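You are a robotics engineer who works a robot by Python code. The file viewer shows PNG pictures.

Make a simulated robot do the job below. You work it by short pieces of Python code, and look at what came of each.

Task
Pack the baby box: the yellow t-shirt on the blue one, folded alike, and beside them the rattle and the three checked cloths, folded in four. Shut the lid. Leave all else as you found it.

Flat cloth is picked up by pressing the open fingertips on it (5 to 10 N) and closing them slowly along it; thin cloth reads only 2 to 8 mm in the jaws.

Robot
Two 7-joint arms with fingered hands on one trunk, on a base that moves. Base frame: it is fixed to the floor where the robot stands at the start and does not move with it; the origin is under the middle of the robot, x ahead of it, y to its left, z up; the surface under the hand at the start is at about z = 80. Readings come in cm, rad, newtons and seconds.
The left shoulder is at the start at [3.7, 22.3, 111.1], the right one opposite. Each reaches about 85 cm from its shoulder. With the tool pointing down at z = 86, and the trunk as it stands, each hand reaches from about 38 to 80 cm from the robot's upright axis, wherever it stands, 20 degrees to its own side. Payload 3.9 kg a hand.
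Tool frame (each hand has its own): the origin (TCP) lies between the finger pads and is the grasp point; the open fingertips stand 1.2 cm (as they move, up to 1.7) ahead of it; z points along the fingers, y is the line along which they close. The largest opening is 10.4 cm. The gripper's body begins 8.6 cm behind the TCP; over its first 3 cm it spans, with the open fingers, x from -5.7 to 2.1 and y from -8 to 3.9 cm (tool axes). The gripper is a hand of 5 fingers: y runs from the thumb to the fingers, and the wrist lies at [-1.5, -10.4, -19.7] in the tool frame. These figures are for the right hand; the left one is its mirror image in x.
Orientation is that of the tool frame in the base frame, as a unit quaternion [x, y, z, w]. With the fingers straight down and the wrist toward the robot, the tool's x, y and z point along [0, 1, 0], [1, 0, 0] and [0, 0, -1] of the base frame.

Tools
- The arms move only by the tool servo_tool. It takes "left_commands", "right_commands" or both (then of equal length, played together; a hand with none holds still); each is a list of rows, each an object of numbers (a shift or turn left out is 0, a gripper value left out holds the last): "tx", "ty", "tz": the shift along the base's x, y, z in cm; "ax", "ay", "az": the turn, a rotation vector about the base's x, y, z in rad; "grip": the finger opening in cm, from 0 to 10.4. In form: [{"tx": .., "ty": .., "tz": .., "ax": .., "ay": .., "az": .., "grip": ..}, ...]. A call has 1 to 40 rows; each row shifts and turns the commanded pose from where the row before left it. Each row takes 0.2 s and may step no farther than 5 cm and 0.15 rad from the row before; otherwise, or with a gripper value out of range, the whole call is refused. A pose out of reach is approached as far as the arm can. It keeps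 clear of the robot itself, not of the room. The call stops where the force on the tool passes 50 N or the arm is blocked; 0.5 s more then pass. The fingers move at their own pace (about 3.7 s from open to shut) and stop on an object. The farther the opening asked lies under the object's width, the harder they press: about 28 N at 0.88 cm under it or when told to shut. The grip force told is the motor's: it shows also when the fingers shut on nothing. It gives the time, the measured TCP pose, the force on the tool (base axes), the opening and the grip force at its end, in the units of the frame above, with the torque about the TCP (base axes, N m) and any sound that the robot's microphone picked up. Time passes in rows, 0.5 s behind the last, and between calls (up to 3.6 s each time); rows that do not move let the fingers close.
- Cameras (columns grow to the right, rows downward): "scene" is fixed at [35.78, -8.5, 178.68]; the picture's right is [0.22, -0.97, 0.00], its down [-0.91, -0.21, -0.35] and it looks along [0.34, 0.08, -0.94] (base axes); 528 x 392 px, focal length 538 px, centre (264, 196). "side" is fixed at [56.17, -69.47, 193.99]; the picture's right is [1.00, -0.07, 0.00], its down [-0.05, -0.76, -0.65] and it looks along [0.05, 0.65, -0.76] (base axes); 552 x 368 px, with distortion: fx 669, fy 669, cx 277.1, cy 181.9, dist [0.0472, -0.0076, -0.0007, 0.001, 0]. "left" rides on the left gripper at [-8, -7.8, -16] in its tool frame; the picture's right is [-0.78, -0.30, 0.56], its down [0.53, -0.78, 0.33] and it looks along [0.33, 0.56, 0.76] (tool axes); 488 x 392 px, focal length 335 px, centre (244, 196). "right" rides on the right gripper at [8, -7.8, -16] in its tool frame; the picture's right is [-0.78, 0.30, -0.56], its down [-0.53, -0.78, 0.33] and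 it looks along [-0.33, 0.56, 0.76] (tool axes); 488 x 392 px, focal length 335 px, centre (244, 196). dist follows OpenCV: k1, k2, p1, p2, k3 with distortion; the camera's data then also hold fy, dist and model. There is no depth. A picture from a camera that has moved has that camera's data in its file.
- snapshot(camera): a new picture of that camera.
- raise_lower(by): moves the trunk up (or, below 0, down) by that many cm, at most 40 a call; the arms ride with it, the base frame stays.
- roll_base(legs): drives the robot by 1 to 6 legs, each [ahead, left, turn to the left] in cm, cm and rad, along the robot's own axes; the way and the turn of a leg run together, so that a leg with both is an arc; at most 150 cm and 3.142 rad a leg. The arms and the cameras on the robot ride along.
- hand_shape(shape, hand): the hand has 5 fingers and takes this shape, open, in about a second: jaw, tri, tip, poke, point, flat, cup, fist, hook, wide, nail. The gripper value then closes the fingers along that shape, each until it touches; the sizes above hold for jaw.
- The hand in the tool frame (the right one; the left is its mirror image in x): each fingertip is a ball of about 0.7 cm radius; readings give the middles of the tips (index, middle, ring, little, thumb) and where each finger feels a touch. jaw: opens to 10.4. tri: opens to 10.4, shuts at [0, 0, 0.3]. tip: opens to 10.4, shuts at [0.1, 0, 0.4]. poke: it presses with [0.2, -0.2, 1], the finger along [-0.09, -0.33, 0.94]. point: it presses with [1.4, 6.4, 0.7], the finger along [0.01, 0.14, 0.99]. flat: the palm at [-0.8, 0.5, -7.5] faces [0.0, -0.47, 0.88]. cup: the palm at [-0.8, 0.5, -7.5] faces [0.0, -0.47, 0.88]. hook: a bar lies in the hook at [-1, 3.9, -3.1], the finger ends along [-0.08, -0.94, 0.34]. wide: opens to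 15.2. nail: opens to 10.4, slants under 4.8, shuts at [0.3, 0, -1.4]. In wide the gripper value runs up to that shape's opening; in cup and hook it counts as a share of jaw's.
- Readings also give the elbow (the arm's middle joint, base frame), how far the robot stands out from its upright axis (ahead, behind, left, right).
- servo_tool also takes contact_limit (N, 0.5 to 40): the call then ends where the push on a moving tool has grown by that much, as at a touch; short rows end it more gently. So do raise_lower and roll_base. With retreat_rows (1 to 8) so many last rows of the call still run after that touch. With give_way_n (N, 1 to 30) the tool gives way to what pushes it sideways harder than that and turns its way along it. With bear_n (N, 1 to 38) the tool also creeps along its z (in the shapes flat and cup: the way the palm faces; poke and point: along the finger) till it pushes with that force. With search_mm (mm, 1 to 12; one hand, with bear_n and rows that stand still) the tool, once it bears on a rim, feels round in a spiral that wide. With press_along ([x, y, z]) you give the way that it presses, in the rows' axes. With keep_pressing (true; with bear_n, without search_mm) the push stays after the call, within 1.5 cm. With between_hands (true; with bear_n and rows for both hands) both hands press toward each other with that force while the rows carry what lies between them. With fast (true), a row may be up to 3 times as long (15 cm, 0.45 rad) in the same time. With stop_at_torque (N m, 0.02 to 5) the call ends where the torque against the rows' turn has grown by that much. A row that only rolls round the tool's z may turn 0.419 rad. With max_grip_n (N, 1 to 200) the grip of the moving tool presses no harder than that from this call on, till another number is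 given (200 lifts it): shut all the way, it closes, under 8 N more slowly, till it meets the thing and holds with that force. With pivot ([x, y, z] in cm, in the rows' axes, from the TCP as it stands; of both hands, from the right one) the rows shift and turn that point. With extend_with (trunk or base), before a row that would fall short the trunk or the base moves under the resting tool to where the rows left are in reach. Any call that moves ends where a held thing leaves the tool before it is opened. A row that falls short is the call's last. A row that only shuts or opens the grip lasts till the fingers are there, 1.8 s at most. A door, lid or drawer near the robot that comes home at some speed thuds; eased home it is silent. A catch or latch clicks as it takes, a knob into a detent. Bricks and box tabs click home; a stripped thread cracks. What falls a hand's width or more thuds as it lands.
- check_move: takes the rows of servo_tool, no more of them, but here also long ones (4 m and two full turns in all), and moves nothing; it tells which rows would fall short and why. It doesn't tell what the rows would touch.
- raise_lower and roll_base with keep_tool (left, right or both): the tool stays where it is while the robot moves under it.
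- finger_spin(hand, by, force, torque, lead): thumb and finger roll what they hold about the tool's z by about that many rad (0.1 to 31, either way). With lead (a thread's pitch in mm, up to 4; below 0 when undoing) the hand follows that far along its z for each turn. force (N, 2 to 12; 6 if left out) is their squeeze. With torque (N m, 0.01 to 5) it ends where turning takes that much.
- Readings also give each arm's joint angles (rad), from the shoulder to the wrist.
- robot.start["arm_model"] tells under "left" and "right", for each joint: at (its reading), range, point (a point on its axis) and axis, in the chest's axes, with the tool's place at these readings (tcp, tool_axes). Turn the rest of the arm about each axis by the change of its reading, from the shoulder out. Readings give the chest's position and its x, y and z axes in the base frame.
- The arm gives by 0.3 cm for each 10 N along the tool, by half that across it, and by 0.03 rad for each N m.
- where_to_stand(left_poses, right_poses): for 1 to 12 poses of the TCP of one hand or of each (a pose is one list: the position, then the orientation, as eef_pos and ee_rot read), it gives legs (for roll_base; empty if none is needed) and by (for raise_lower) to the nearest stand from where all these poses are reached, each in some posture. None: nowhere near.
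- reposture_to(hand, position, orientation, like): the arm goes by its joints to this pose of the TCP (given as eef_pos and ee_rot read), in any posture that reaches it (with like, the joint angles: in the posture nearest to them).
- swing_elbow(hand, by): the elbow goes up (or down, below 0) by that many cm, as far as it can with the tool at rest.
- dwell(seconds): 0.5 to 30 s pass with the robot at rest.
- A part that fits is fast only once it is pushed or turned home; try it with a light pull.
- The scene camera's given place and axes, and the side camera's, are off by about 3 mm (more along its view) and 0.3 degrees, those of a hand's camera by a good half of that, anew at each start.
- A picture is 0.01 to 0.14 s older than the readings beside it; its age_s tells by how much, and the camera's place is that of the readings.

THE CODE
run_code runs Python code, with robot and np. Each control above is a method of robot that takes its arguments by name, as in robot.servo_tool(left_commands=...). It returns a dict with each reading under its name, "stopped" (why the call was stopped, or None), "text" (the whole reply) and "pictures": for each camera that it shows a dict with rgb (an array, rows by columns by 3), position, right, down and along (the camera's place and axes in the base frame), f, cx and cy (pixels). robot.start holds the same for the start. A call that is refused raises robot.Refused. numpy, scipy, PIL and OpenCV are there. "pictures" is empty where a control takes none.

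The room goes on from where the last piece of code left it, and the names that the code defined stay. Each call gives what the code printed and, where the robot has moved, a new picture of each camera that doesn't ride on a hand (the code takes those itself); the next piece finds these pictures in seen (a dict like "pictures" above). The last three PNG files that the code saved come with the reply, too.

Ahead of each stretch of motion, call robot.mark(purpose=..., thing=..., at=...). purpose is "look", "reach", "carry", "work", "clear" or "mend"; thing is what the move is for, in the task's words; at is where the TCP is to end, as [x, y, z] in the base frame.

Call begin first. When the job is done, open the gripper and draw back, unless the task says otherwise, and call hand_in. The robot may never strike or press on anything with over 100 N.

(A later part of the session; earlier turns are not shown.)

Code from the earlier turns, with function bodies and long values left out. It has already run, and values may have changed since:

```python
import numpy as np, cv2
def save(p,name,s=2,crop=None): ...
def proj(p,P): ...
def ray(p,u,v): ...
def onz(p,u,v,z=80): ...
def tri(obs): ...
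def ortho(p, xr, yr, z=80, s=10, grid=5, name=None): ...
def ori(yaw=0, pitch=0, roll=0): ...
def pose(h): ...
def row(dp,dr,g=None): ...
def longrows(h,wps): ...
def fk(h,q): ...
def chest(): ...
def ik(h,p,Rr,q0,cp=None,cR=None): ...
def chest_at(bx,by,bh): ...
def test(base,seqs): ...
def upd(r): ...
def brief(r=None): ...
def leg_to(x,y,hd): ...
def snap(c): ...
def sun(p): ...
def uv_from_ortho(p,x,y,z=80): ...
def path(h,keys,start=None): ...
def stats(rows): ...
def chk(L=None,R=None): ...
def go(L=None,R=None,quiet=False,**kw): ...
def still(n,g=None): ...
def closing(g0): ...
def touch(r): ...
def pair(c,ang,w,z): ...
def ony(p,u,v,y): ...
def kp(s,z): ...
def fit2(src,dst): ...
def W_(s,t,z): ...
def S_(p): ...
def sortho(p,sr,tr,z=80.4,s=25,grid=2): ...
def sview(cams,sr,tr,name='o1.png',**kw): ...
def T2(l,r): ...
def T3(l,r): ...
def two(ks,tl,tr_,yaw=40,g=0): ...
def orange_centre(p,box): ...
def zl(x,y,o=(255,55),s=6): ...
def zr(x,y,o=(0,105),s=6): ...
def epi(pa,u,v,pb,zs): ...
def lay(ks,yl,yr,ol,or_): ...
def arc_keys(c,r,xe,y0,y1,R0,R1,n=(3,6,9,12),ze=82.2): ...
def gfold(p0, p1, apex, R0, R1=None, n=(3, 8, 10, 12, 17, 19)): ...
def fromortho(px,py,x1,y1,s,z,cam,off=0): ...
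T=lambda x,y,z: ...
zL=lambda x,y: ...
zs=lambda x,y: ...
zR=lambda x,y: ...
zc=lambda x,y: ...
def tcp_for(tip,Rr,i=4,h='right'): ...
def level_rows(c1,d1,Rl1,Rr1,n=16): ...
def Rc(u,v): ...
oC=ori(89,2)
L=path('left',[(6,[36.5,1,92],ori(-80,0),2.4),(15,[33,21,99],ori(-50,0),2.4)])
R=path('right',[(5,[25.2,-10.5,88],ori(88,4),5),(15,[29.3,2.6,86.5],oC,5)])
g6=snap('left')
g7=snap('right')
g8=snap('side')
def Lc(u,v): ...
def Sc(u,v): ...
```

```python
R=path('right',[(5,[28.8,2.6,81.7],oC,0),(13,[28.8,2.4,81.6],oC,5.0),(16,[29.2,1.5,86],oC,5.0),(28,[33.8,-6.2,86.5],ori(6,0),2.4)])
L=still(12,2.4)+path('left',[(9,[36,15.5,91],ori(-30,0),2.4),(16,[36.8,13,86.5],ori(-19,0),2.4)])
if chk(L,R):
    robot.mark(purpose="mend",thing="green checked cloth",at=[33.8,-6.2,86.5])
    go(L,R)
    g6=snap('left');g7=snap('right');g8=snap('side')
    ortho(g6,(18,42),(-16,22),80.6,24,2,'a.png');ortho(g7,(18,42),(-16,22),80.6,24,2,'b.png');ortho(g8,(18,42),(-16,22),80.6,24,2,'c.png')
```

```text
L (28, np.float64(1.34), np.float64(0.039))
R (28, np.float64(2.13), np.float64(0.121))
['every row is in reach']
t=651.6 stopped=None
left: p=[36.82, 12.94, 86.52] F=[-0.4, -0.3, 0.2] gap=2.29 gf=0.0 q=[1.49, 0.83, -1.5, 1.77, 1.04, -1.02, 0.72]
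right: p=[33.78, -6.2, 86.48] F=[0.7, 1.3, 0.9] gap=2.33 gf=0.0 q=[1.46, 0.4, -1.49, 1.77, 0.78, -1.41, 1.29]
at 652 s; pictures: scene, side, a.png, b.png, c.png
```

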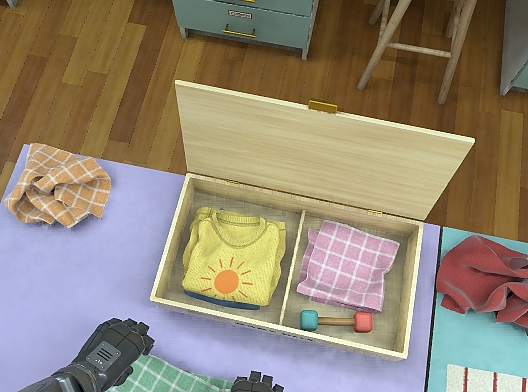

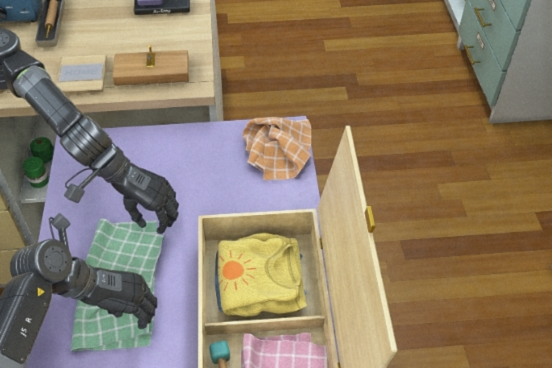

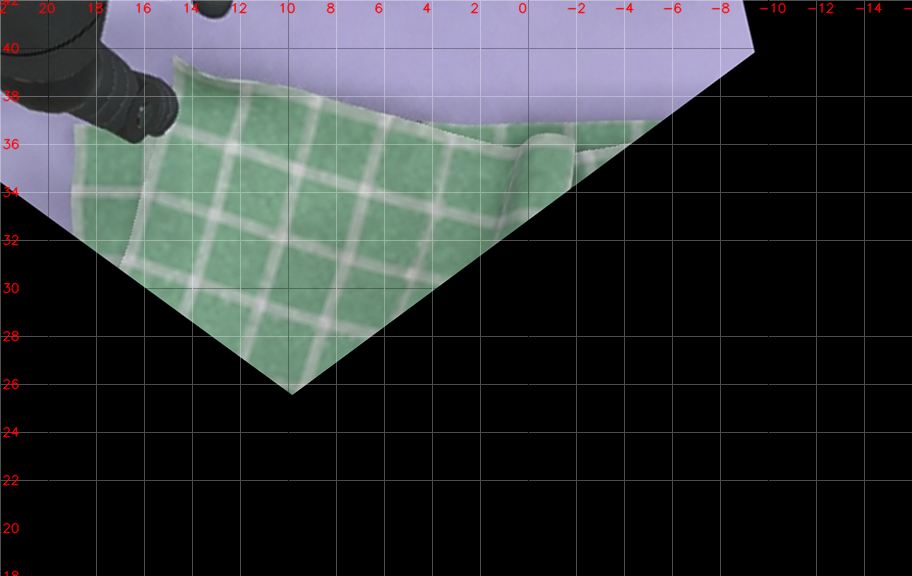

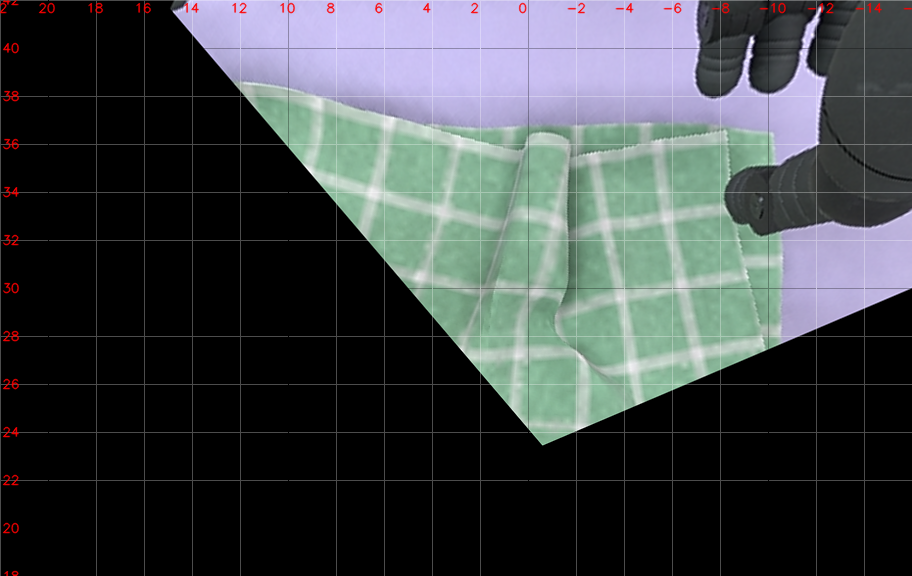

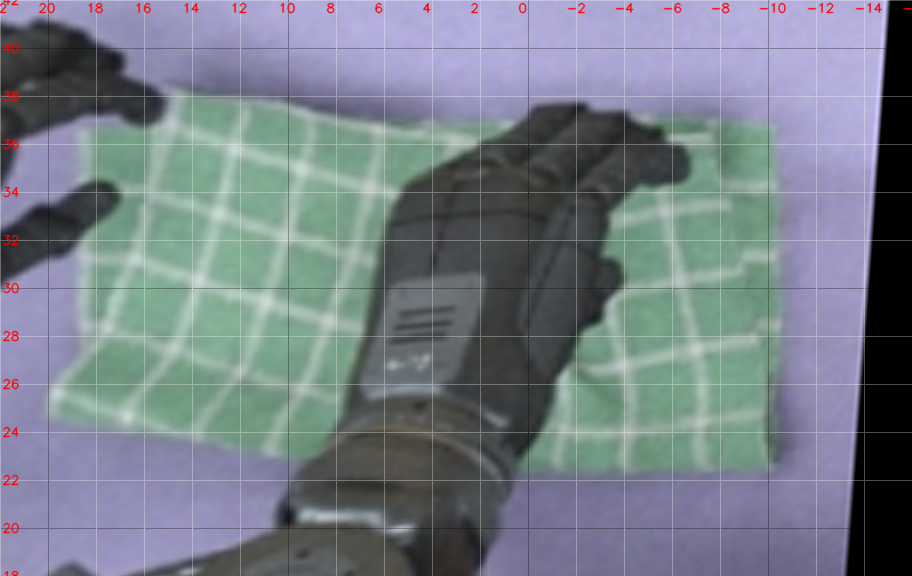

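```python
ol,or_=ori(-12,0),ori(8,2)
go(path('left',[(5,[37.2,12.7,82.0],ol,2.4)]),path('right',[(5,[34.05,-6.75,82.1],or_,2.4)]),quiet=True)
go(still(4),still(4),bear_n=6,quiet=True)
go(closing(2.4),closing(2.4),bear_n=6,max_grip_n=15)
go(path('left',[(4,[34.2,13.8,84.8],ol,0)]),path('right',[(4,[31.3,-7.3,84.6],or_,0)]))
g6=snap('left');g7=snap('right');g8=snap('side')
save(g6,'a.png',2);save(g7,'b.png',2);save(g8,'c.png',5,(40,200,200,368))
```

```text
t=658.3 stopped=None
left: p=[37.25, 12.6, 81.14] F=[0.8, -0.3, 6.9] gap=0.75 gf=15.0 q=[1.4, 0.78, -1.55, 1.73, 0.85, -0.99, 0.92]
right: p=[34.07, -6.7, 81.28] F=[1.1, 2.6, 6.7] gap=0.66 gf=14.9 q=[1.36, 0.43, -1.54, 1.75, 0.63, -1.29, 1.3]
t=659.8 stopped=None
left: p=[34.22, 13.89, 84.39] F=[-0.1, -0.6, 0.1] gap=0.53 gf=14.9 q=[1.44, 0.88, -1.52, 1.88, 0.89, -1.08, 0.94]
right: p=[31.34, -7.35, 84.28] F=[1.0, 1.5, 0.7] gap=0.53 gf=15.0 q=[1.39, 0.48, -1.51, 1.89, 0.68, -1.4, 1.32]
at 660 s; pictures: scene, side, a.png, b.png, c.png
```

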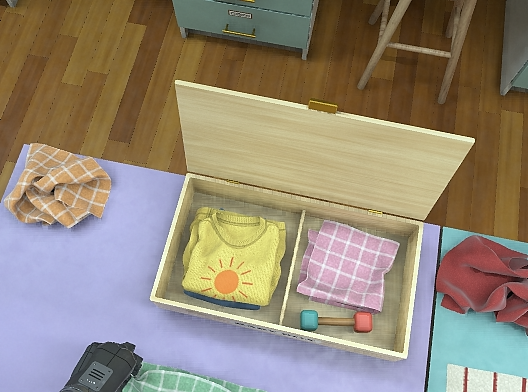

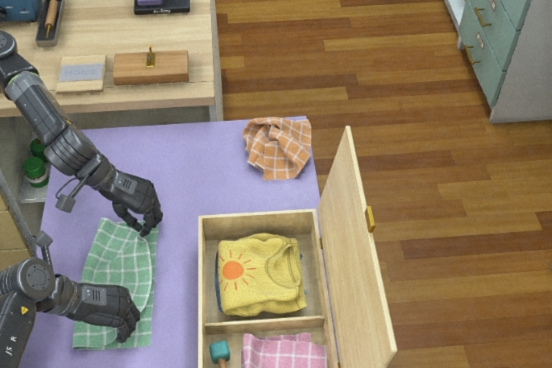

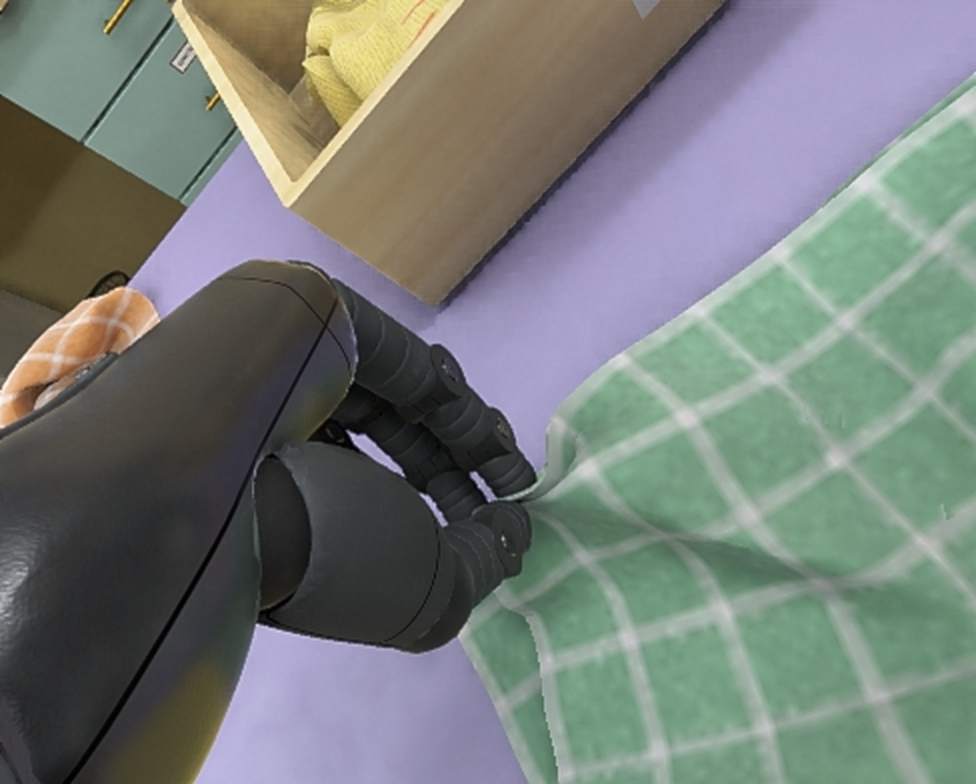

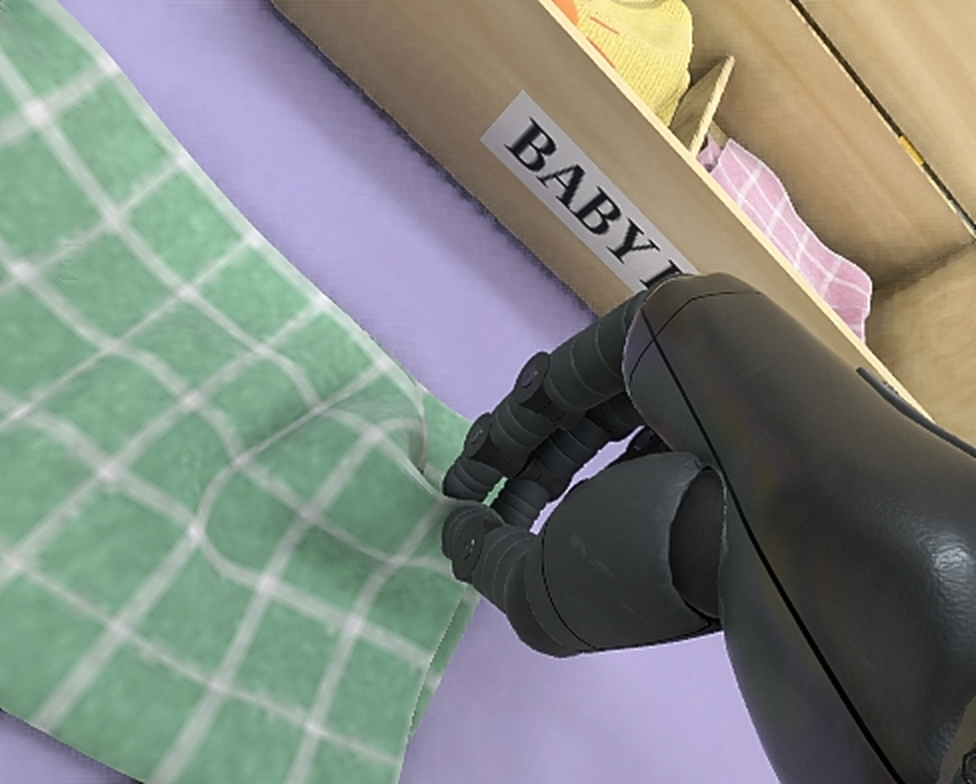

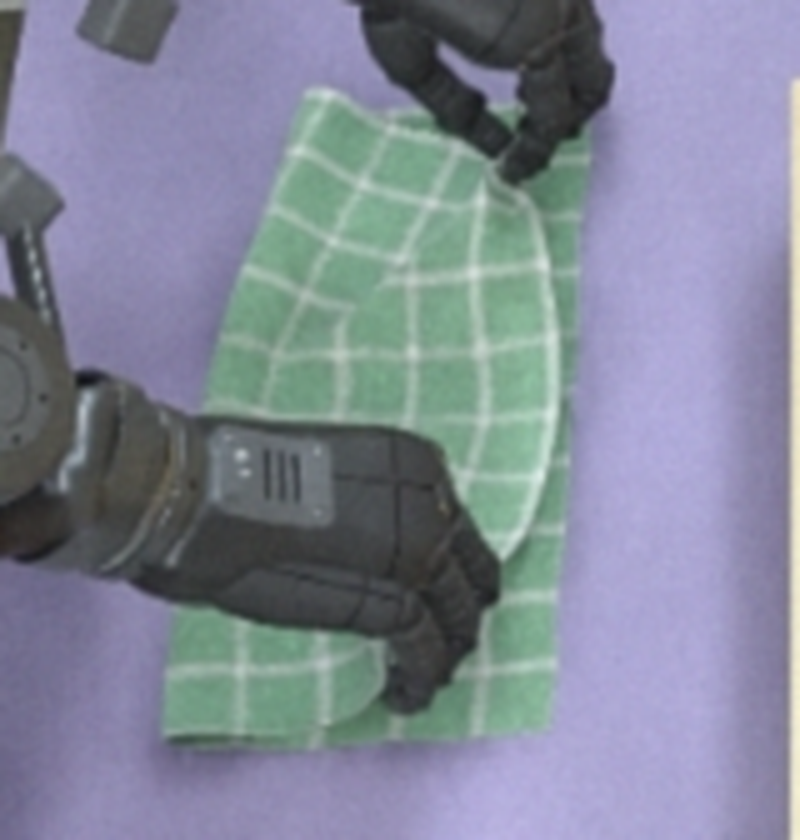

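```python
L=path('left',[(5,[28,16.5,89],ol,0),(10,[21.5,17.1,92.8],ol,0),(13,[18.5,17.1,93.4],ol,0)])
R=path('right',[(5,[26.3,-8.1,88.2],or_,0),(10,[21.3,-8.3,91.7],or_,0),(13,[18.8,-8.3,92.3],or_,0)])
if chk(L,R):
    go(L,R)
    g6=snap('left');g7=snap('right');g8=snap('side')
    ortho(g6,(14,42),(-16,22),80.2,24,2,'a.png');ortho(g7,(14,42),(-16,22),80.2,24,2,'b.png');ortho(g8,(12,42),(-16,26),80.2,22,2,'c.png')
```

```text
L (13, np.float64(1.72), np.float64(0.001))
R (13, np.float64(1.33), np.float64(0.002))
['every row is in reach']
t=663.3 stopped=None
left: p=[18.47, 17.01, 93.41] F=[-0.2, -0.5, 0.0] gap=0.53 gf=14.8 q=[1.57, 1.25, -1.4, 2.48, 1.06, -1.32, 1.08]
right: p=[18.74, -8.23, 92.34] F=[0.7, 1.0, 0.6] gap=0.51 gf=14.9 q=[1.5, 0.49, -1.42, 2.35, 0.83, -1.78, 1.58]
at 663 s; pictures: scene, side, a.png, b.png, c.png
```

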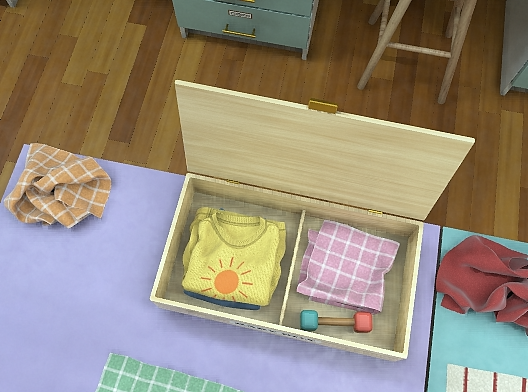

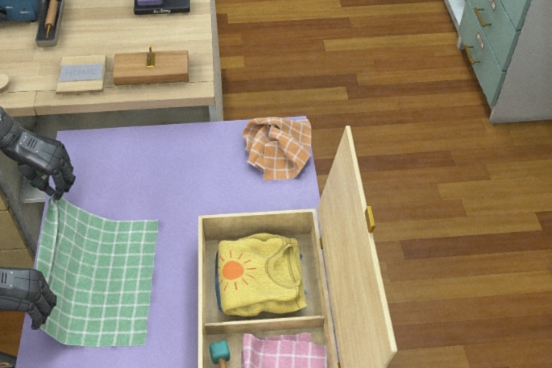

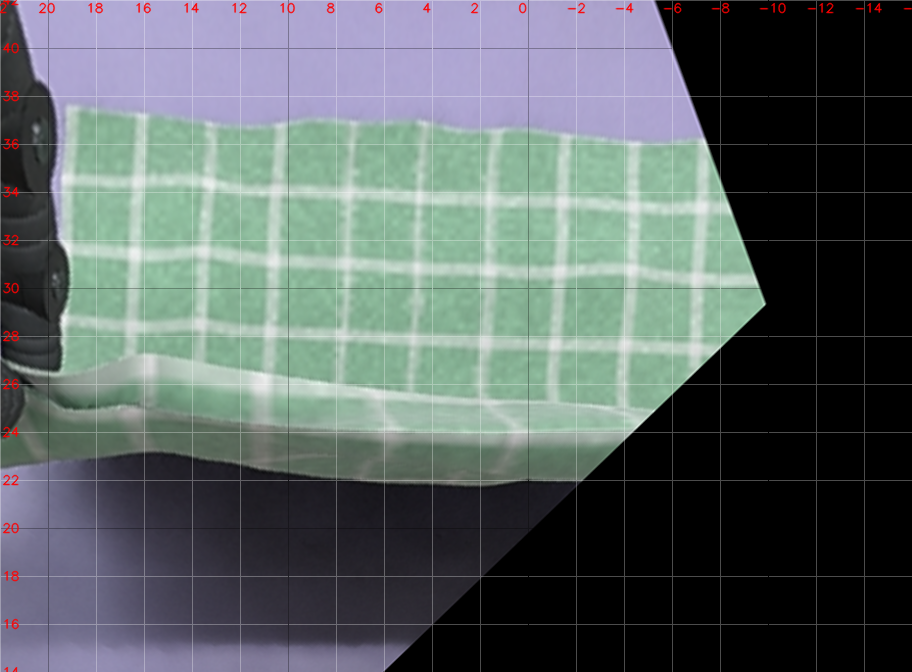

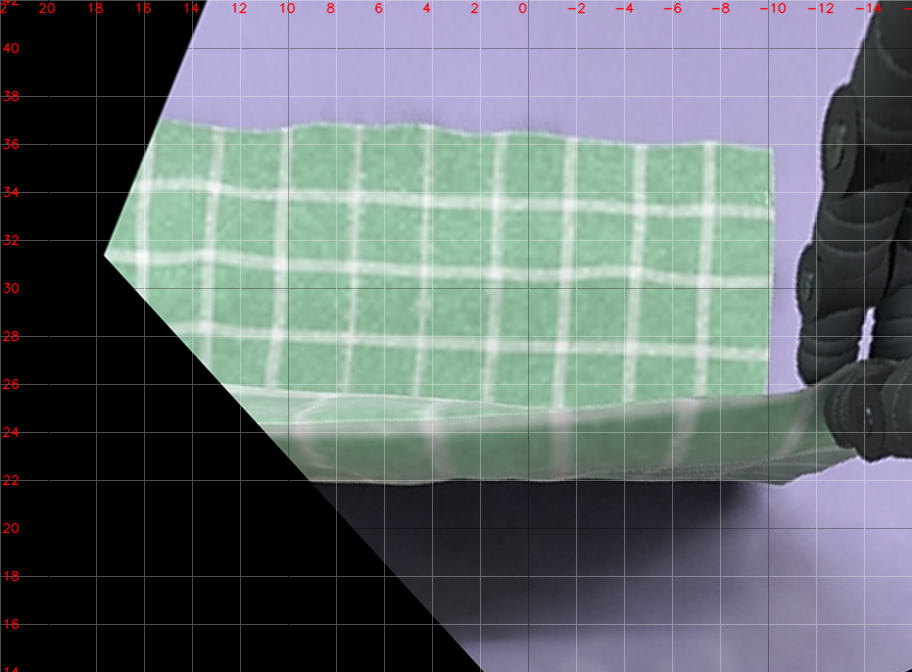

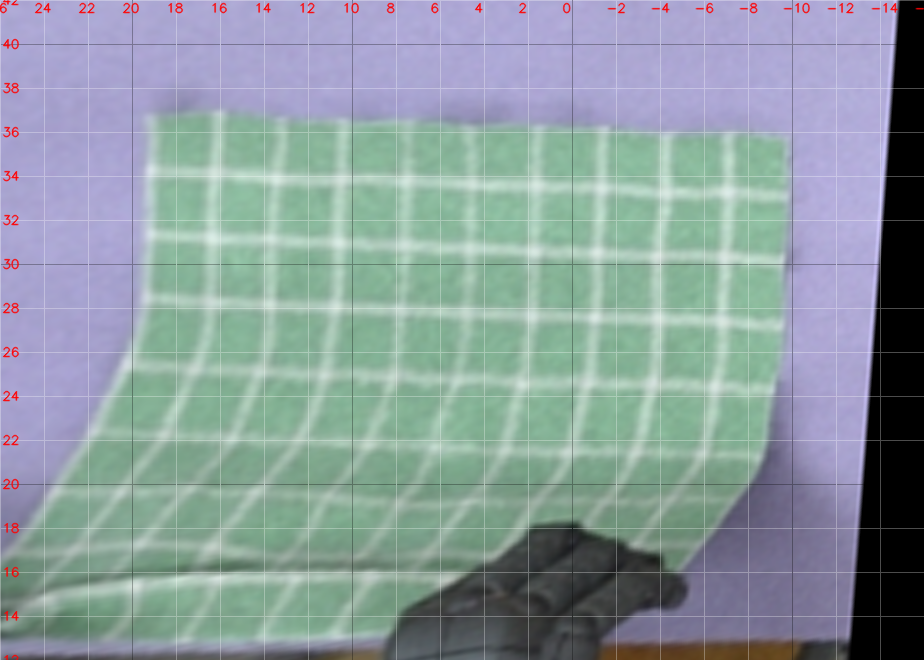

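```python
ol2,or2=ori(-8,-18,0),ori(3,-15,0)
L=path('left',[(3,[21.3,17.4,91.6],ol,0),(9,[27.7,18.0,86.8],ori(-10,-9,0),0),(14,[32.7,18.4,83.1],ol2,0),(16,[33.8,18.45,82.2],ol2,0)])
R=path('right',[(3,[20.6,-8.0,91.5],or_,0),(9,[27.0,-7.4,86.8],ori(6,-7,0),0),(14,[31.9,-7.0,83.1],or2,0),(16,[33.0,-6.95,82.2],or2,0)])
if chk(L,R):
    robot.mark(purpose="work",thing="green checked cloth",at=[33,-6.95,82.2])
    go(L,R)
    g6=snap('left');g7=snap('right');g8=snap('side')
    save(g6,'a.png',2);save(g7,'b.png',2);ortho(g8,(14,46),(-16,26),80.6,22,2,'c.png')
```

```text
L (16, np.float64(1.38), np.float64(0.032))
R (16, np.float64(1.48), np.float64(0.03))
['every row is in reach']
t=667.1 stopped=None
left: p=[33.77, 18.39, 82.19] F=[-0.2, -1.0, 0.1] gap=0.53 gf=14.5 q=[1.48, 0.83, -1.54, 1.63, 1.23, -1.22, 0.71]
right: p=[33.02, -7.05, 82.18] F=[1.2, 1.2, 0.4] gap=0.51 gf=15.2 q=[1.39, 0.35, -1.44, 1.57, 0.96, -1.45, 1.17]
at 667 s; pictures: scene, side, a.png, b.png, c.png
```

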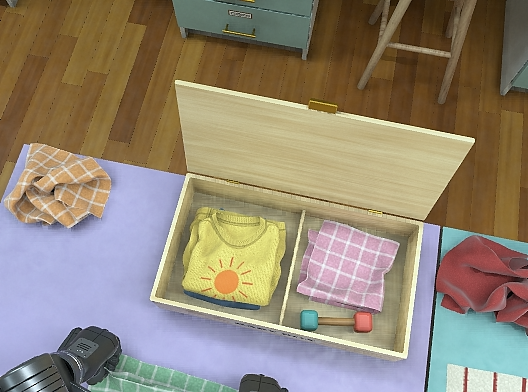

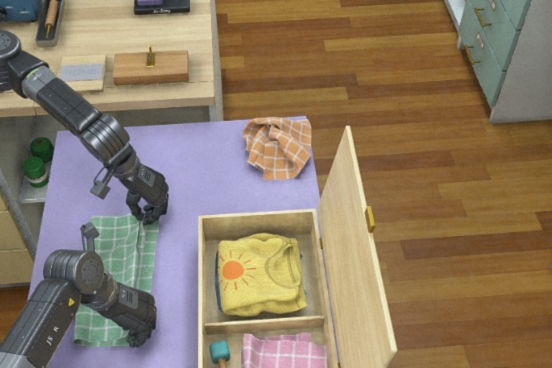

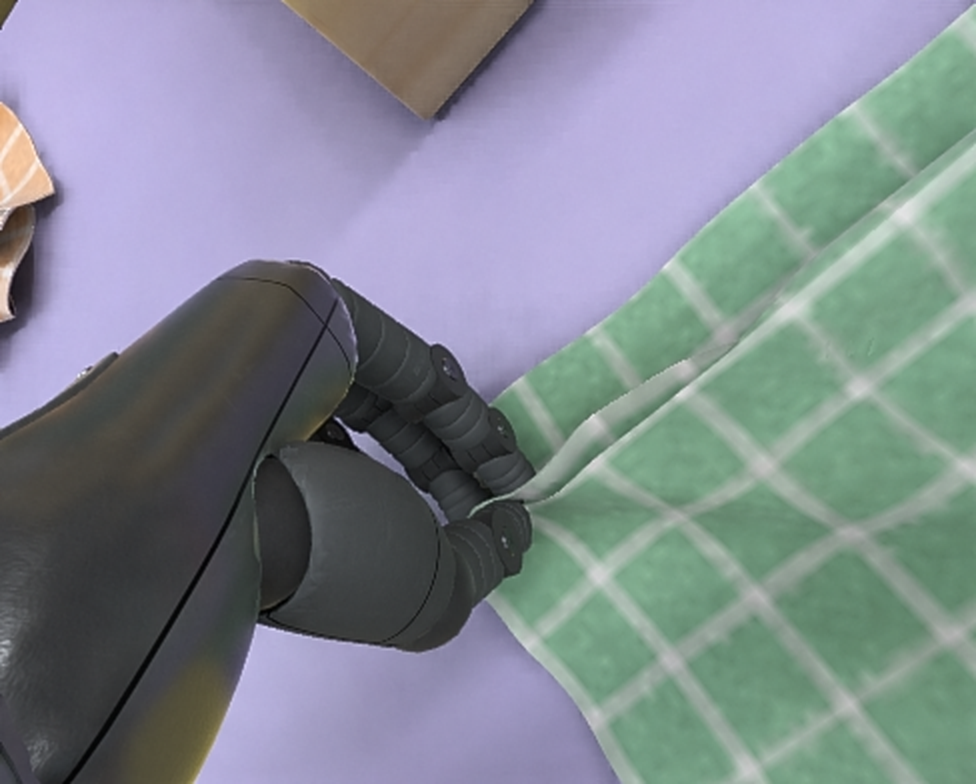

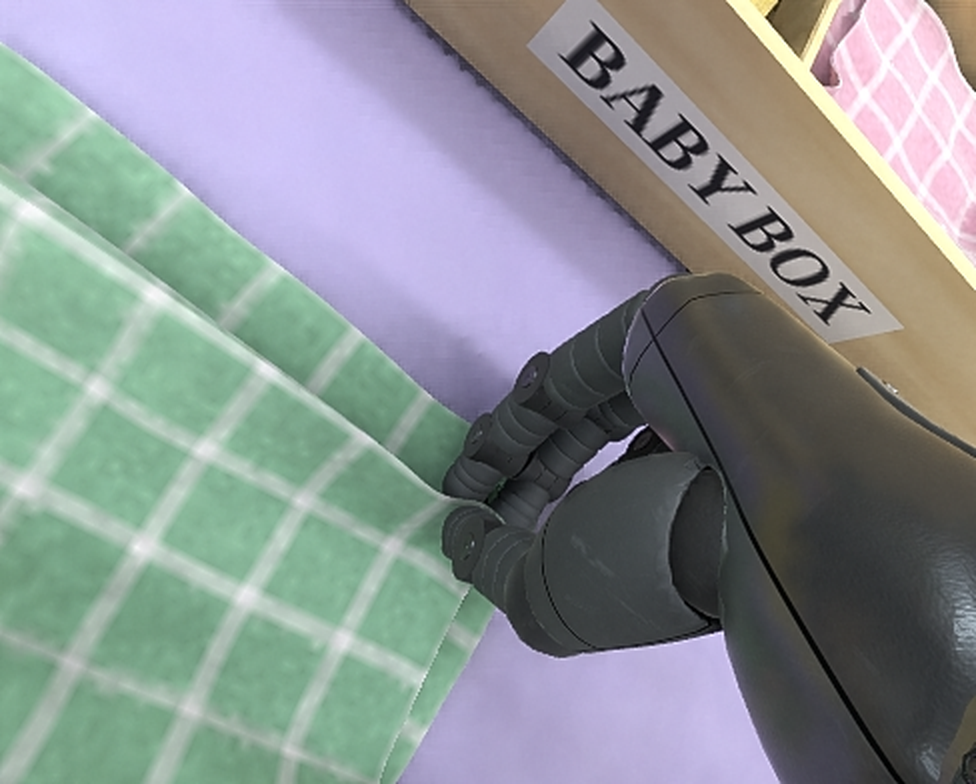

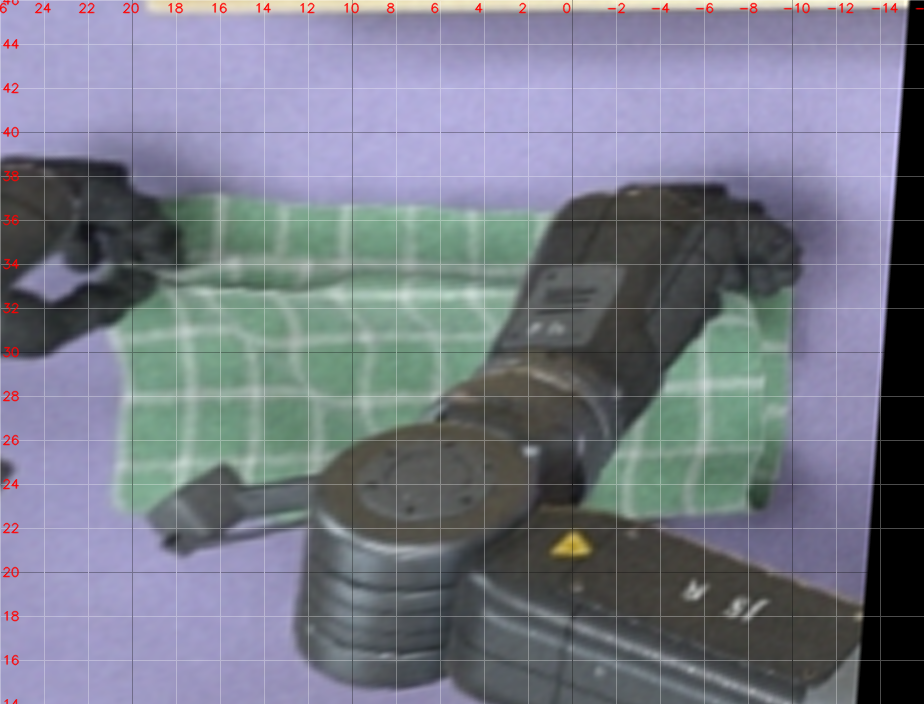

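```python
ol3,or3=ori(-8,35,0),ori(3,35,0)
L=path('left',[(5,[30.3,18.4,85.6],ori(-8,5),0),(10,[30.6,18.6,85.6],ol3,0)])
R=path('right',[(5,[29.2,-7.0,85.6],ori(3,5),0),(10,[29.2,-7.0,85.4],or3,0)])
if chk(L,R):
    robot.mark(purpose="mend",thing="green checked cloth",at=[29.2,-7,85.4])
    go(L,R)
    g6=snap('left');g7=snap('right');g8=snap('side')
    save(g6,'a.png',2);save(g7,'b.png',2);save(g8,'c.png',6,(50,190,200,360))
```

```text
L (10, np.float64(1.45), np.float64(0.105))
R (10, np.float64(1.53), np.float64(0.105))
['every row is in reach']
t=669.7 stopped=None
left: p=[30.56, 18.59, 85.55] F=[0.2, -0.7, 0.0] gap=0.51 gf=15.2 q=[1.04, 1.2, -1.48, 2.23, -0.27, -0.9, 1.64]
right: p=[29.23, -6.95, 85.36] F=[1.2, 1.3, 0.3] gap=0.51 gf=15.1 q=[1.3, 0.45, -1.79, 2.13, -0.15, -1.64, 1.74]
at 670 s; pictures: scene, side, a.png, b.png, c.png
```

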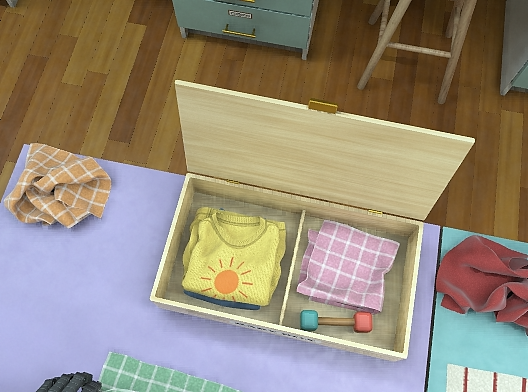

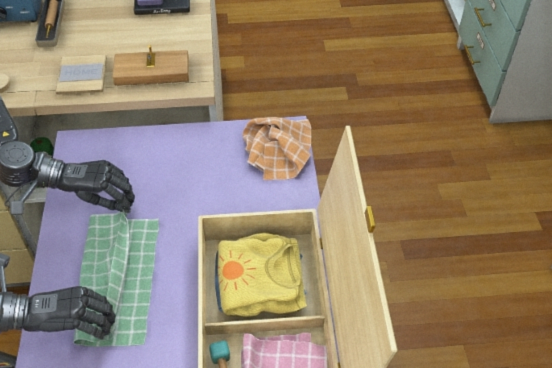

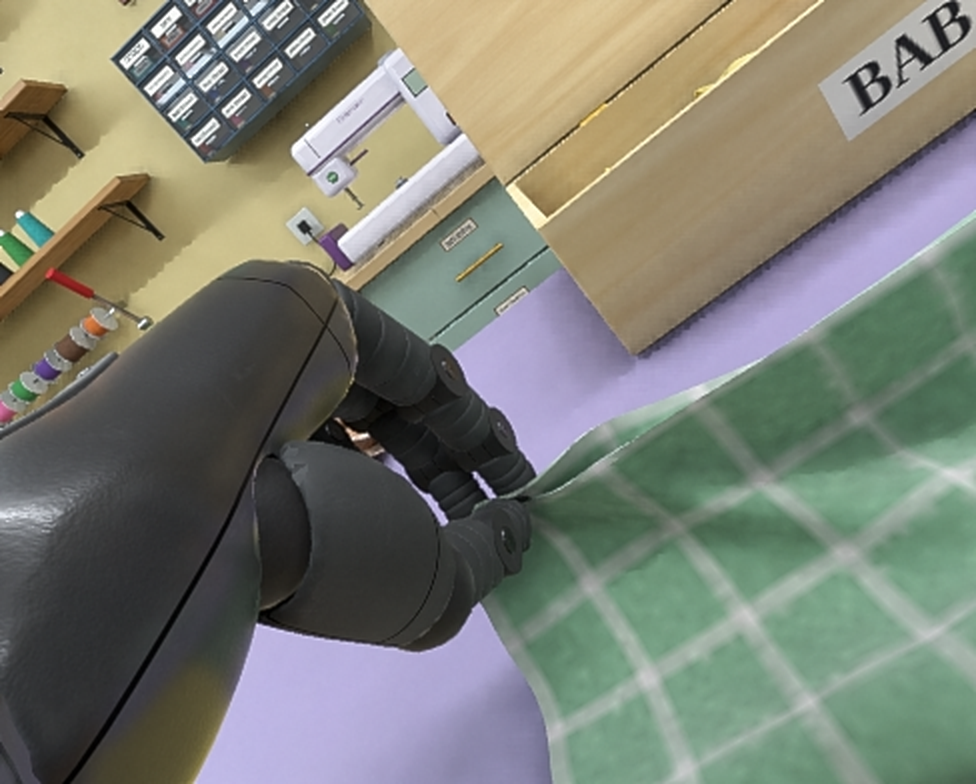

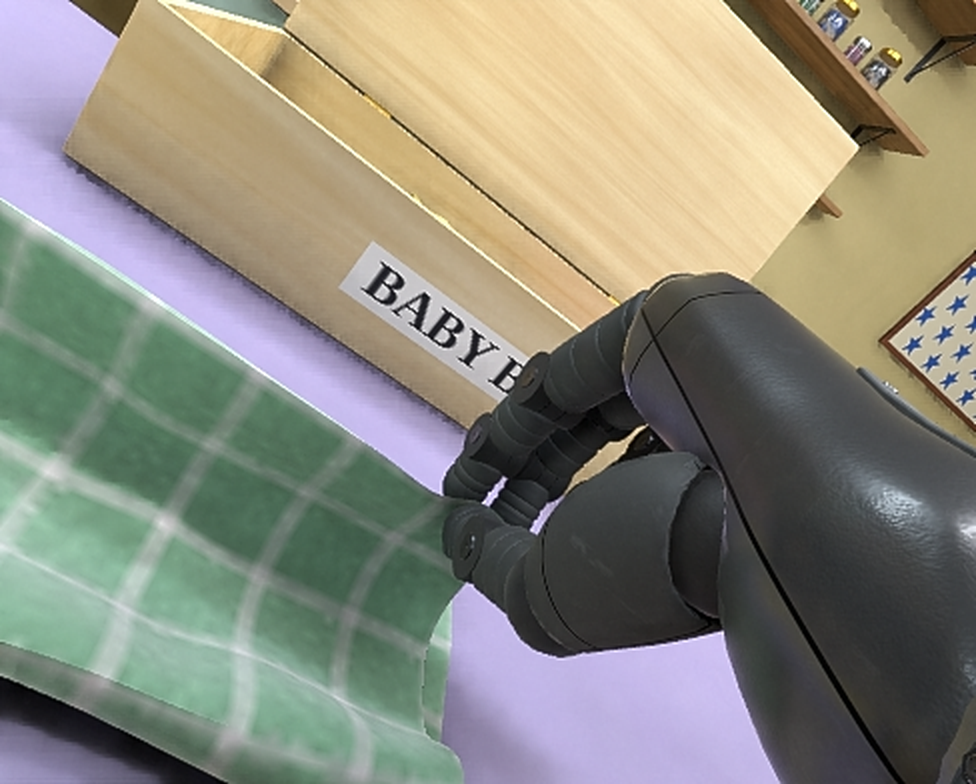

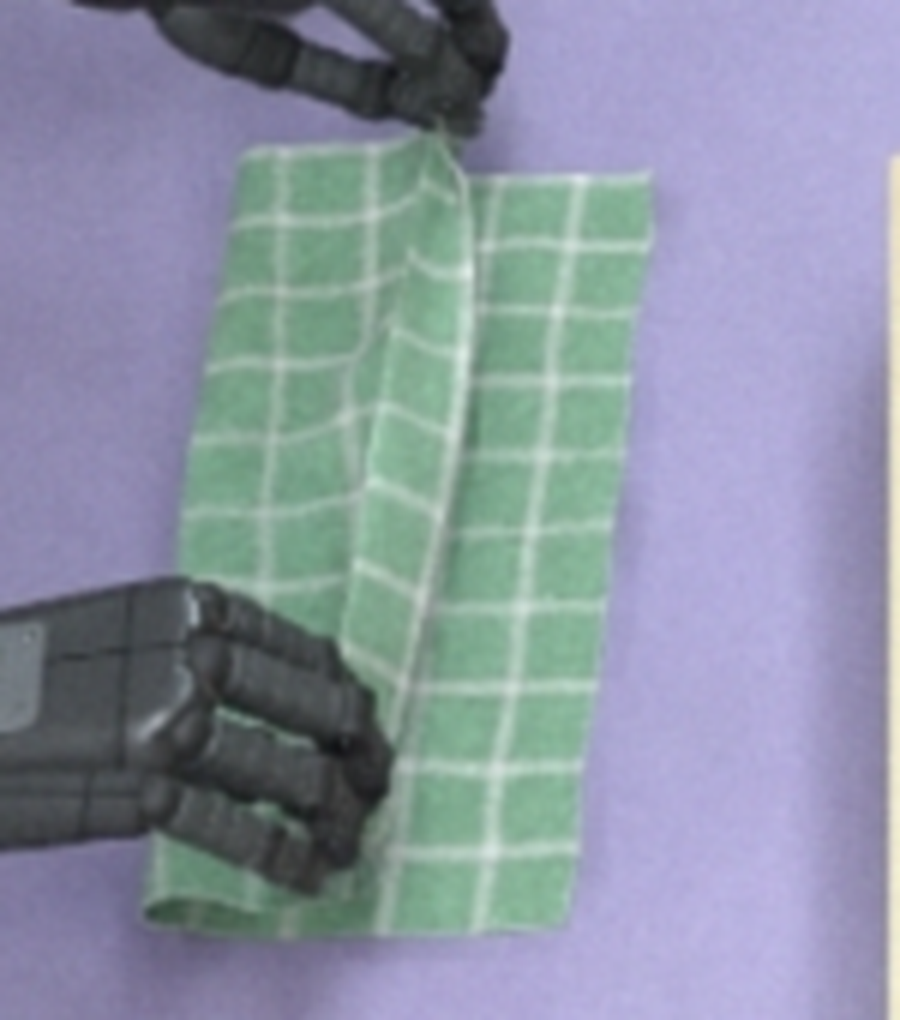

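```python
L=path('left',[(4,[33.0,18.55,83.6],ol3,0),(7,[33.5,18.5,82.2],ol3,0)])
R=path('right',[(4,[31.7,-7.0,83.5],or3,0),(7,[32.1,-7.0,82.2],or3,0)])
robot.mark(purpose="work",thing="green checked cloth",at=[32.1,-7,82.2])
go(L,R,quiet=True)
g8=snap('side');save(g8,'b.png',6,(50,190,200,360))
robot.mark(purpose="clear",thing="green checked cloth",at=[33.5,-7,87])
L=path('left',[(5,[34.4,18.5,83.0],ol3,2.6),(9,[35,18.2,87],ori(-12,24),2.6)])
R=path('right',[(5,[33.0,-7.0,83.0],or3,2.6),(9,[33.2,-7.3,87],ori(10,24),2.6)])
go(L,R)
g6=snap('left');g7=snap('right');g8=snap('side')
save(g7,'a.png',2);ortho(g8,(14,46),(-16,26),80.6,22,2,'c.png')
```

```text
t=674.0 stopped=None
left: p=[34.9, 18.19, 87.03] F=[0.1, -0.3, 0.0] gap=2.71 gf=0.0 q=[1.31, 1.13, -1.52, 2.08, 0.3, -0.77, 1.26]
right: p=[33.16, -7.33, 87.05] F=[1.1, 0.8, 1.0] gap=2.75 gf=0.1 q=[1.44, 0.54, -1.7, 2.05, 0.21, -1.34, 1.58]
at 674 s; pictures: scene, side, b.png, a.png, c.png
```

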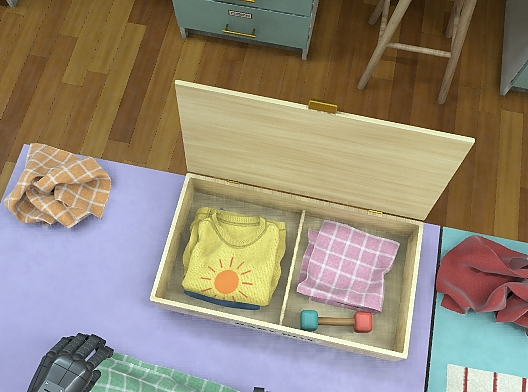

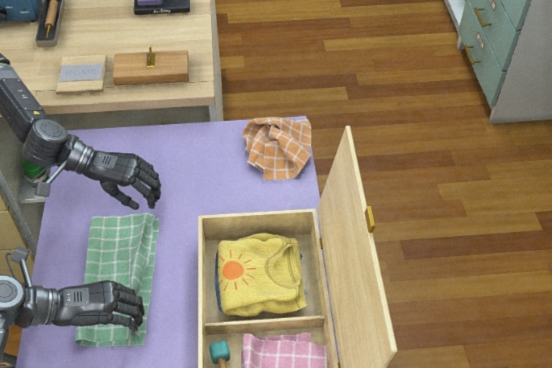

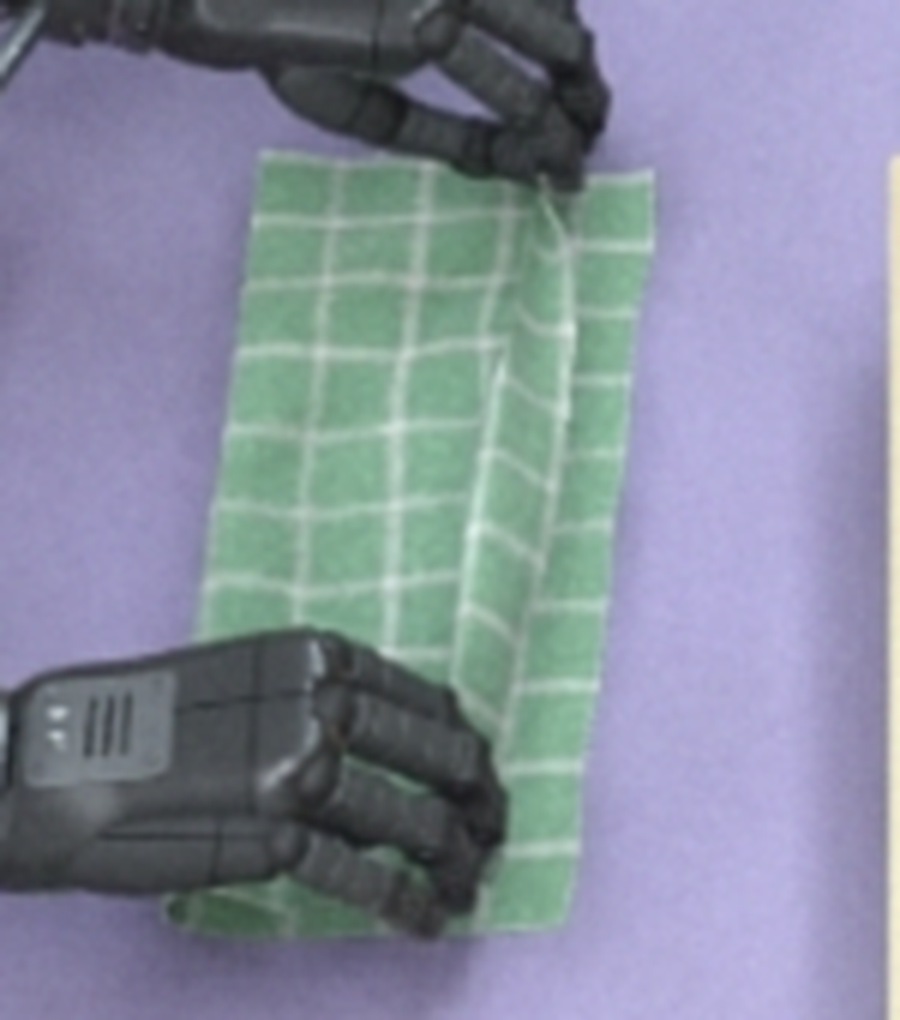

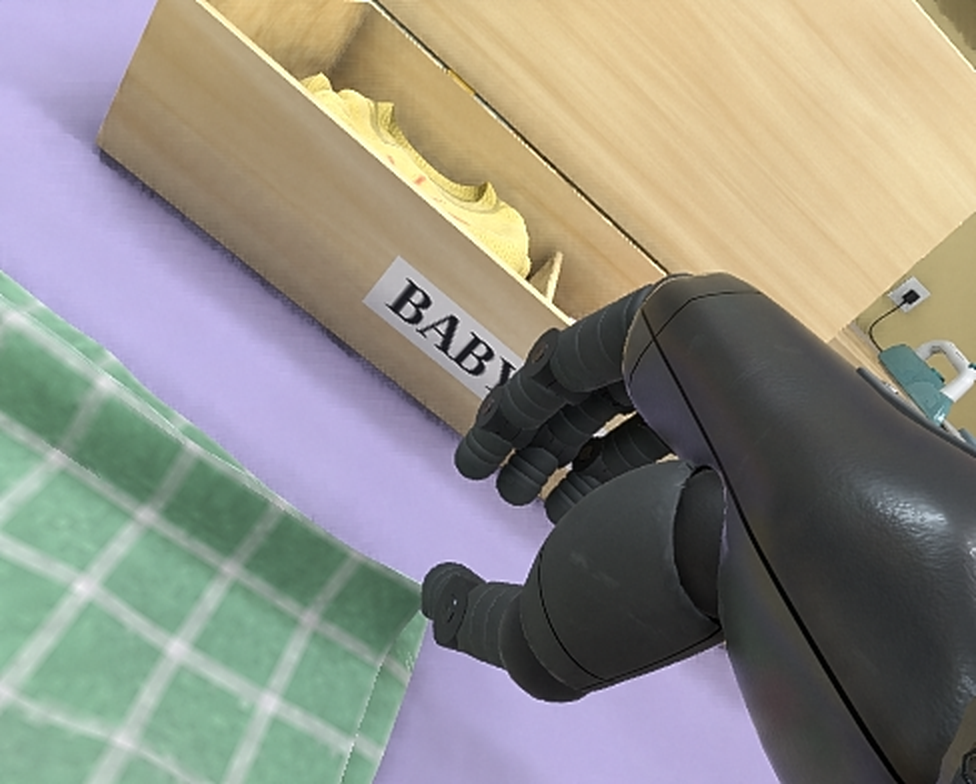

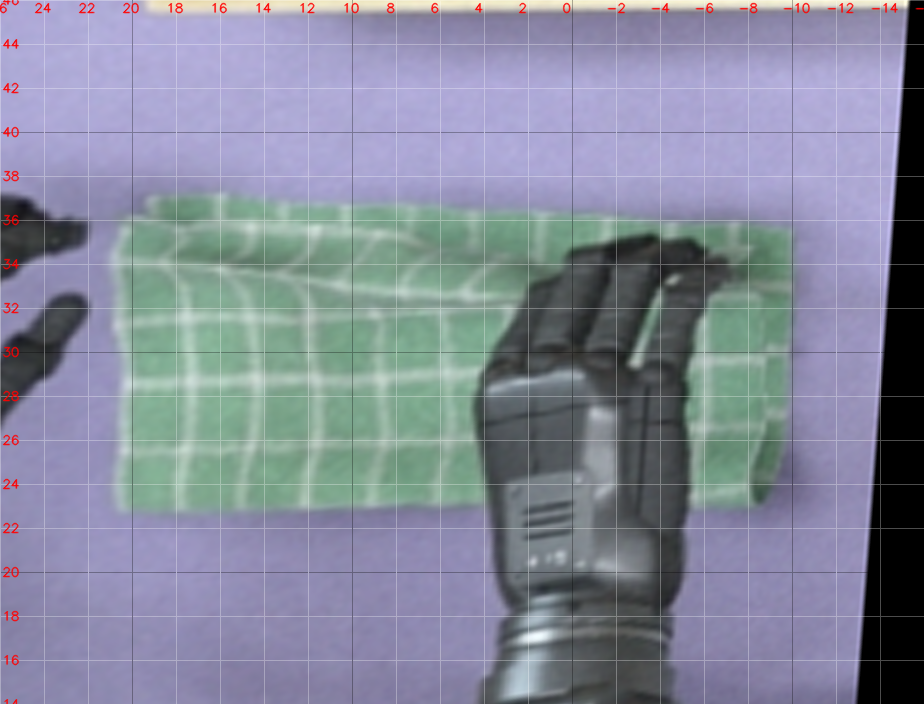

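```python
g9=snap('scene');g6=snap('left');g8=snap('side')
save(g9,'a.png',6,(90,330,270,392));save(g6,'b.png',2);save(g8,'c.png',8,(70,200,180,355))
```

```text
at 674 s; pictures: a.png, b.png, c.png
```

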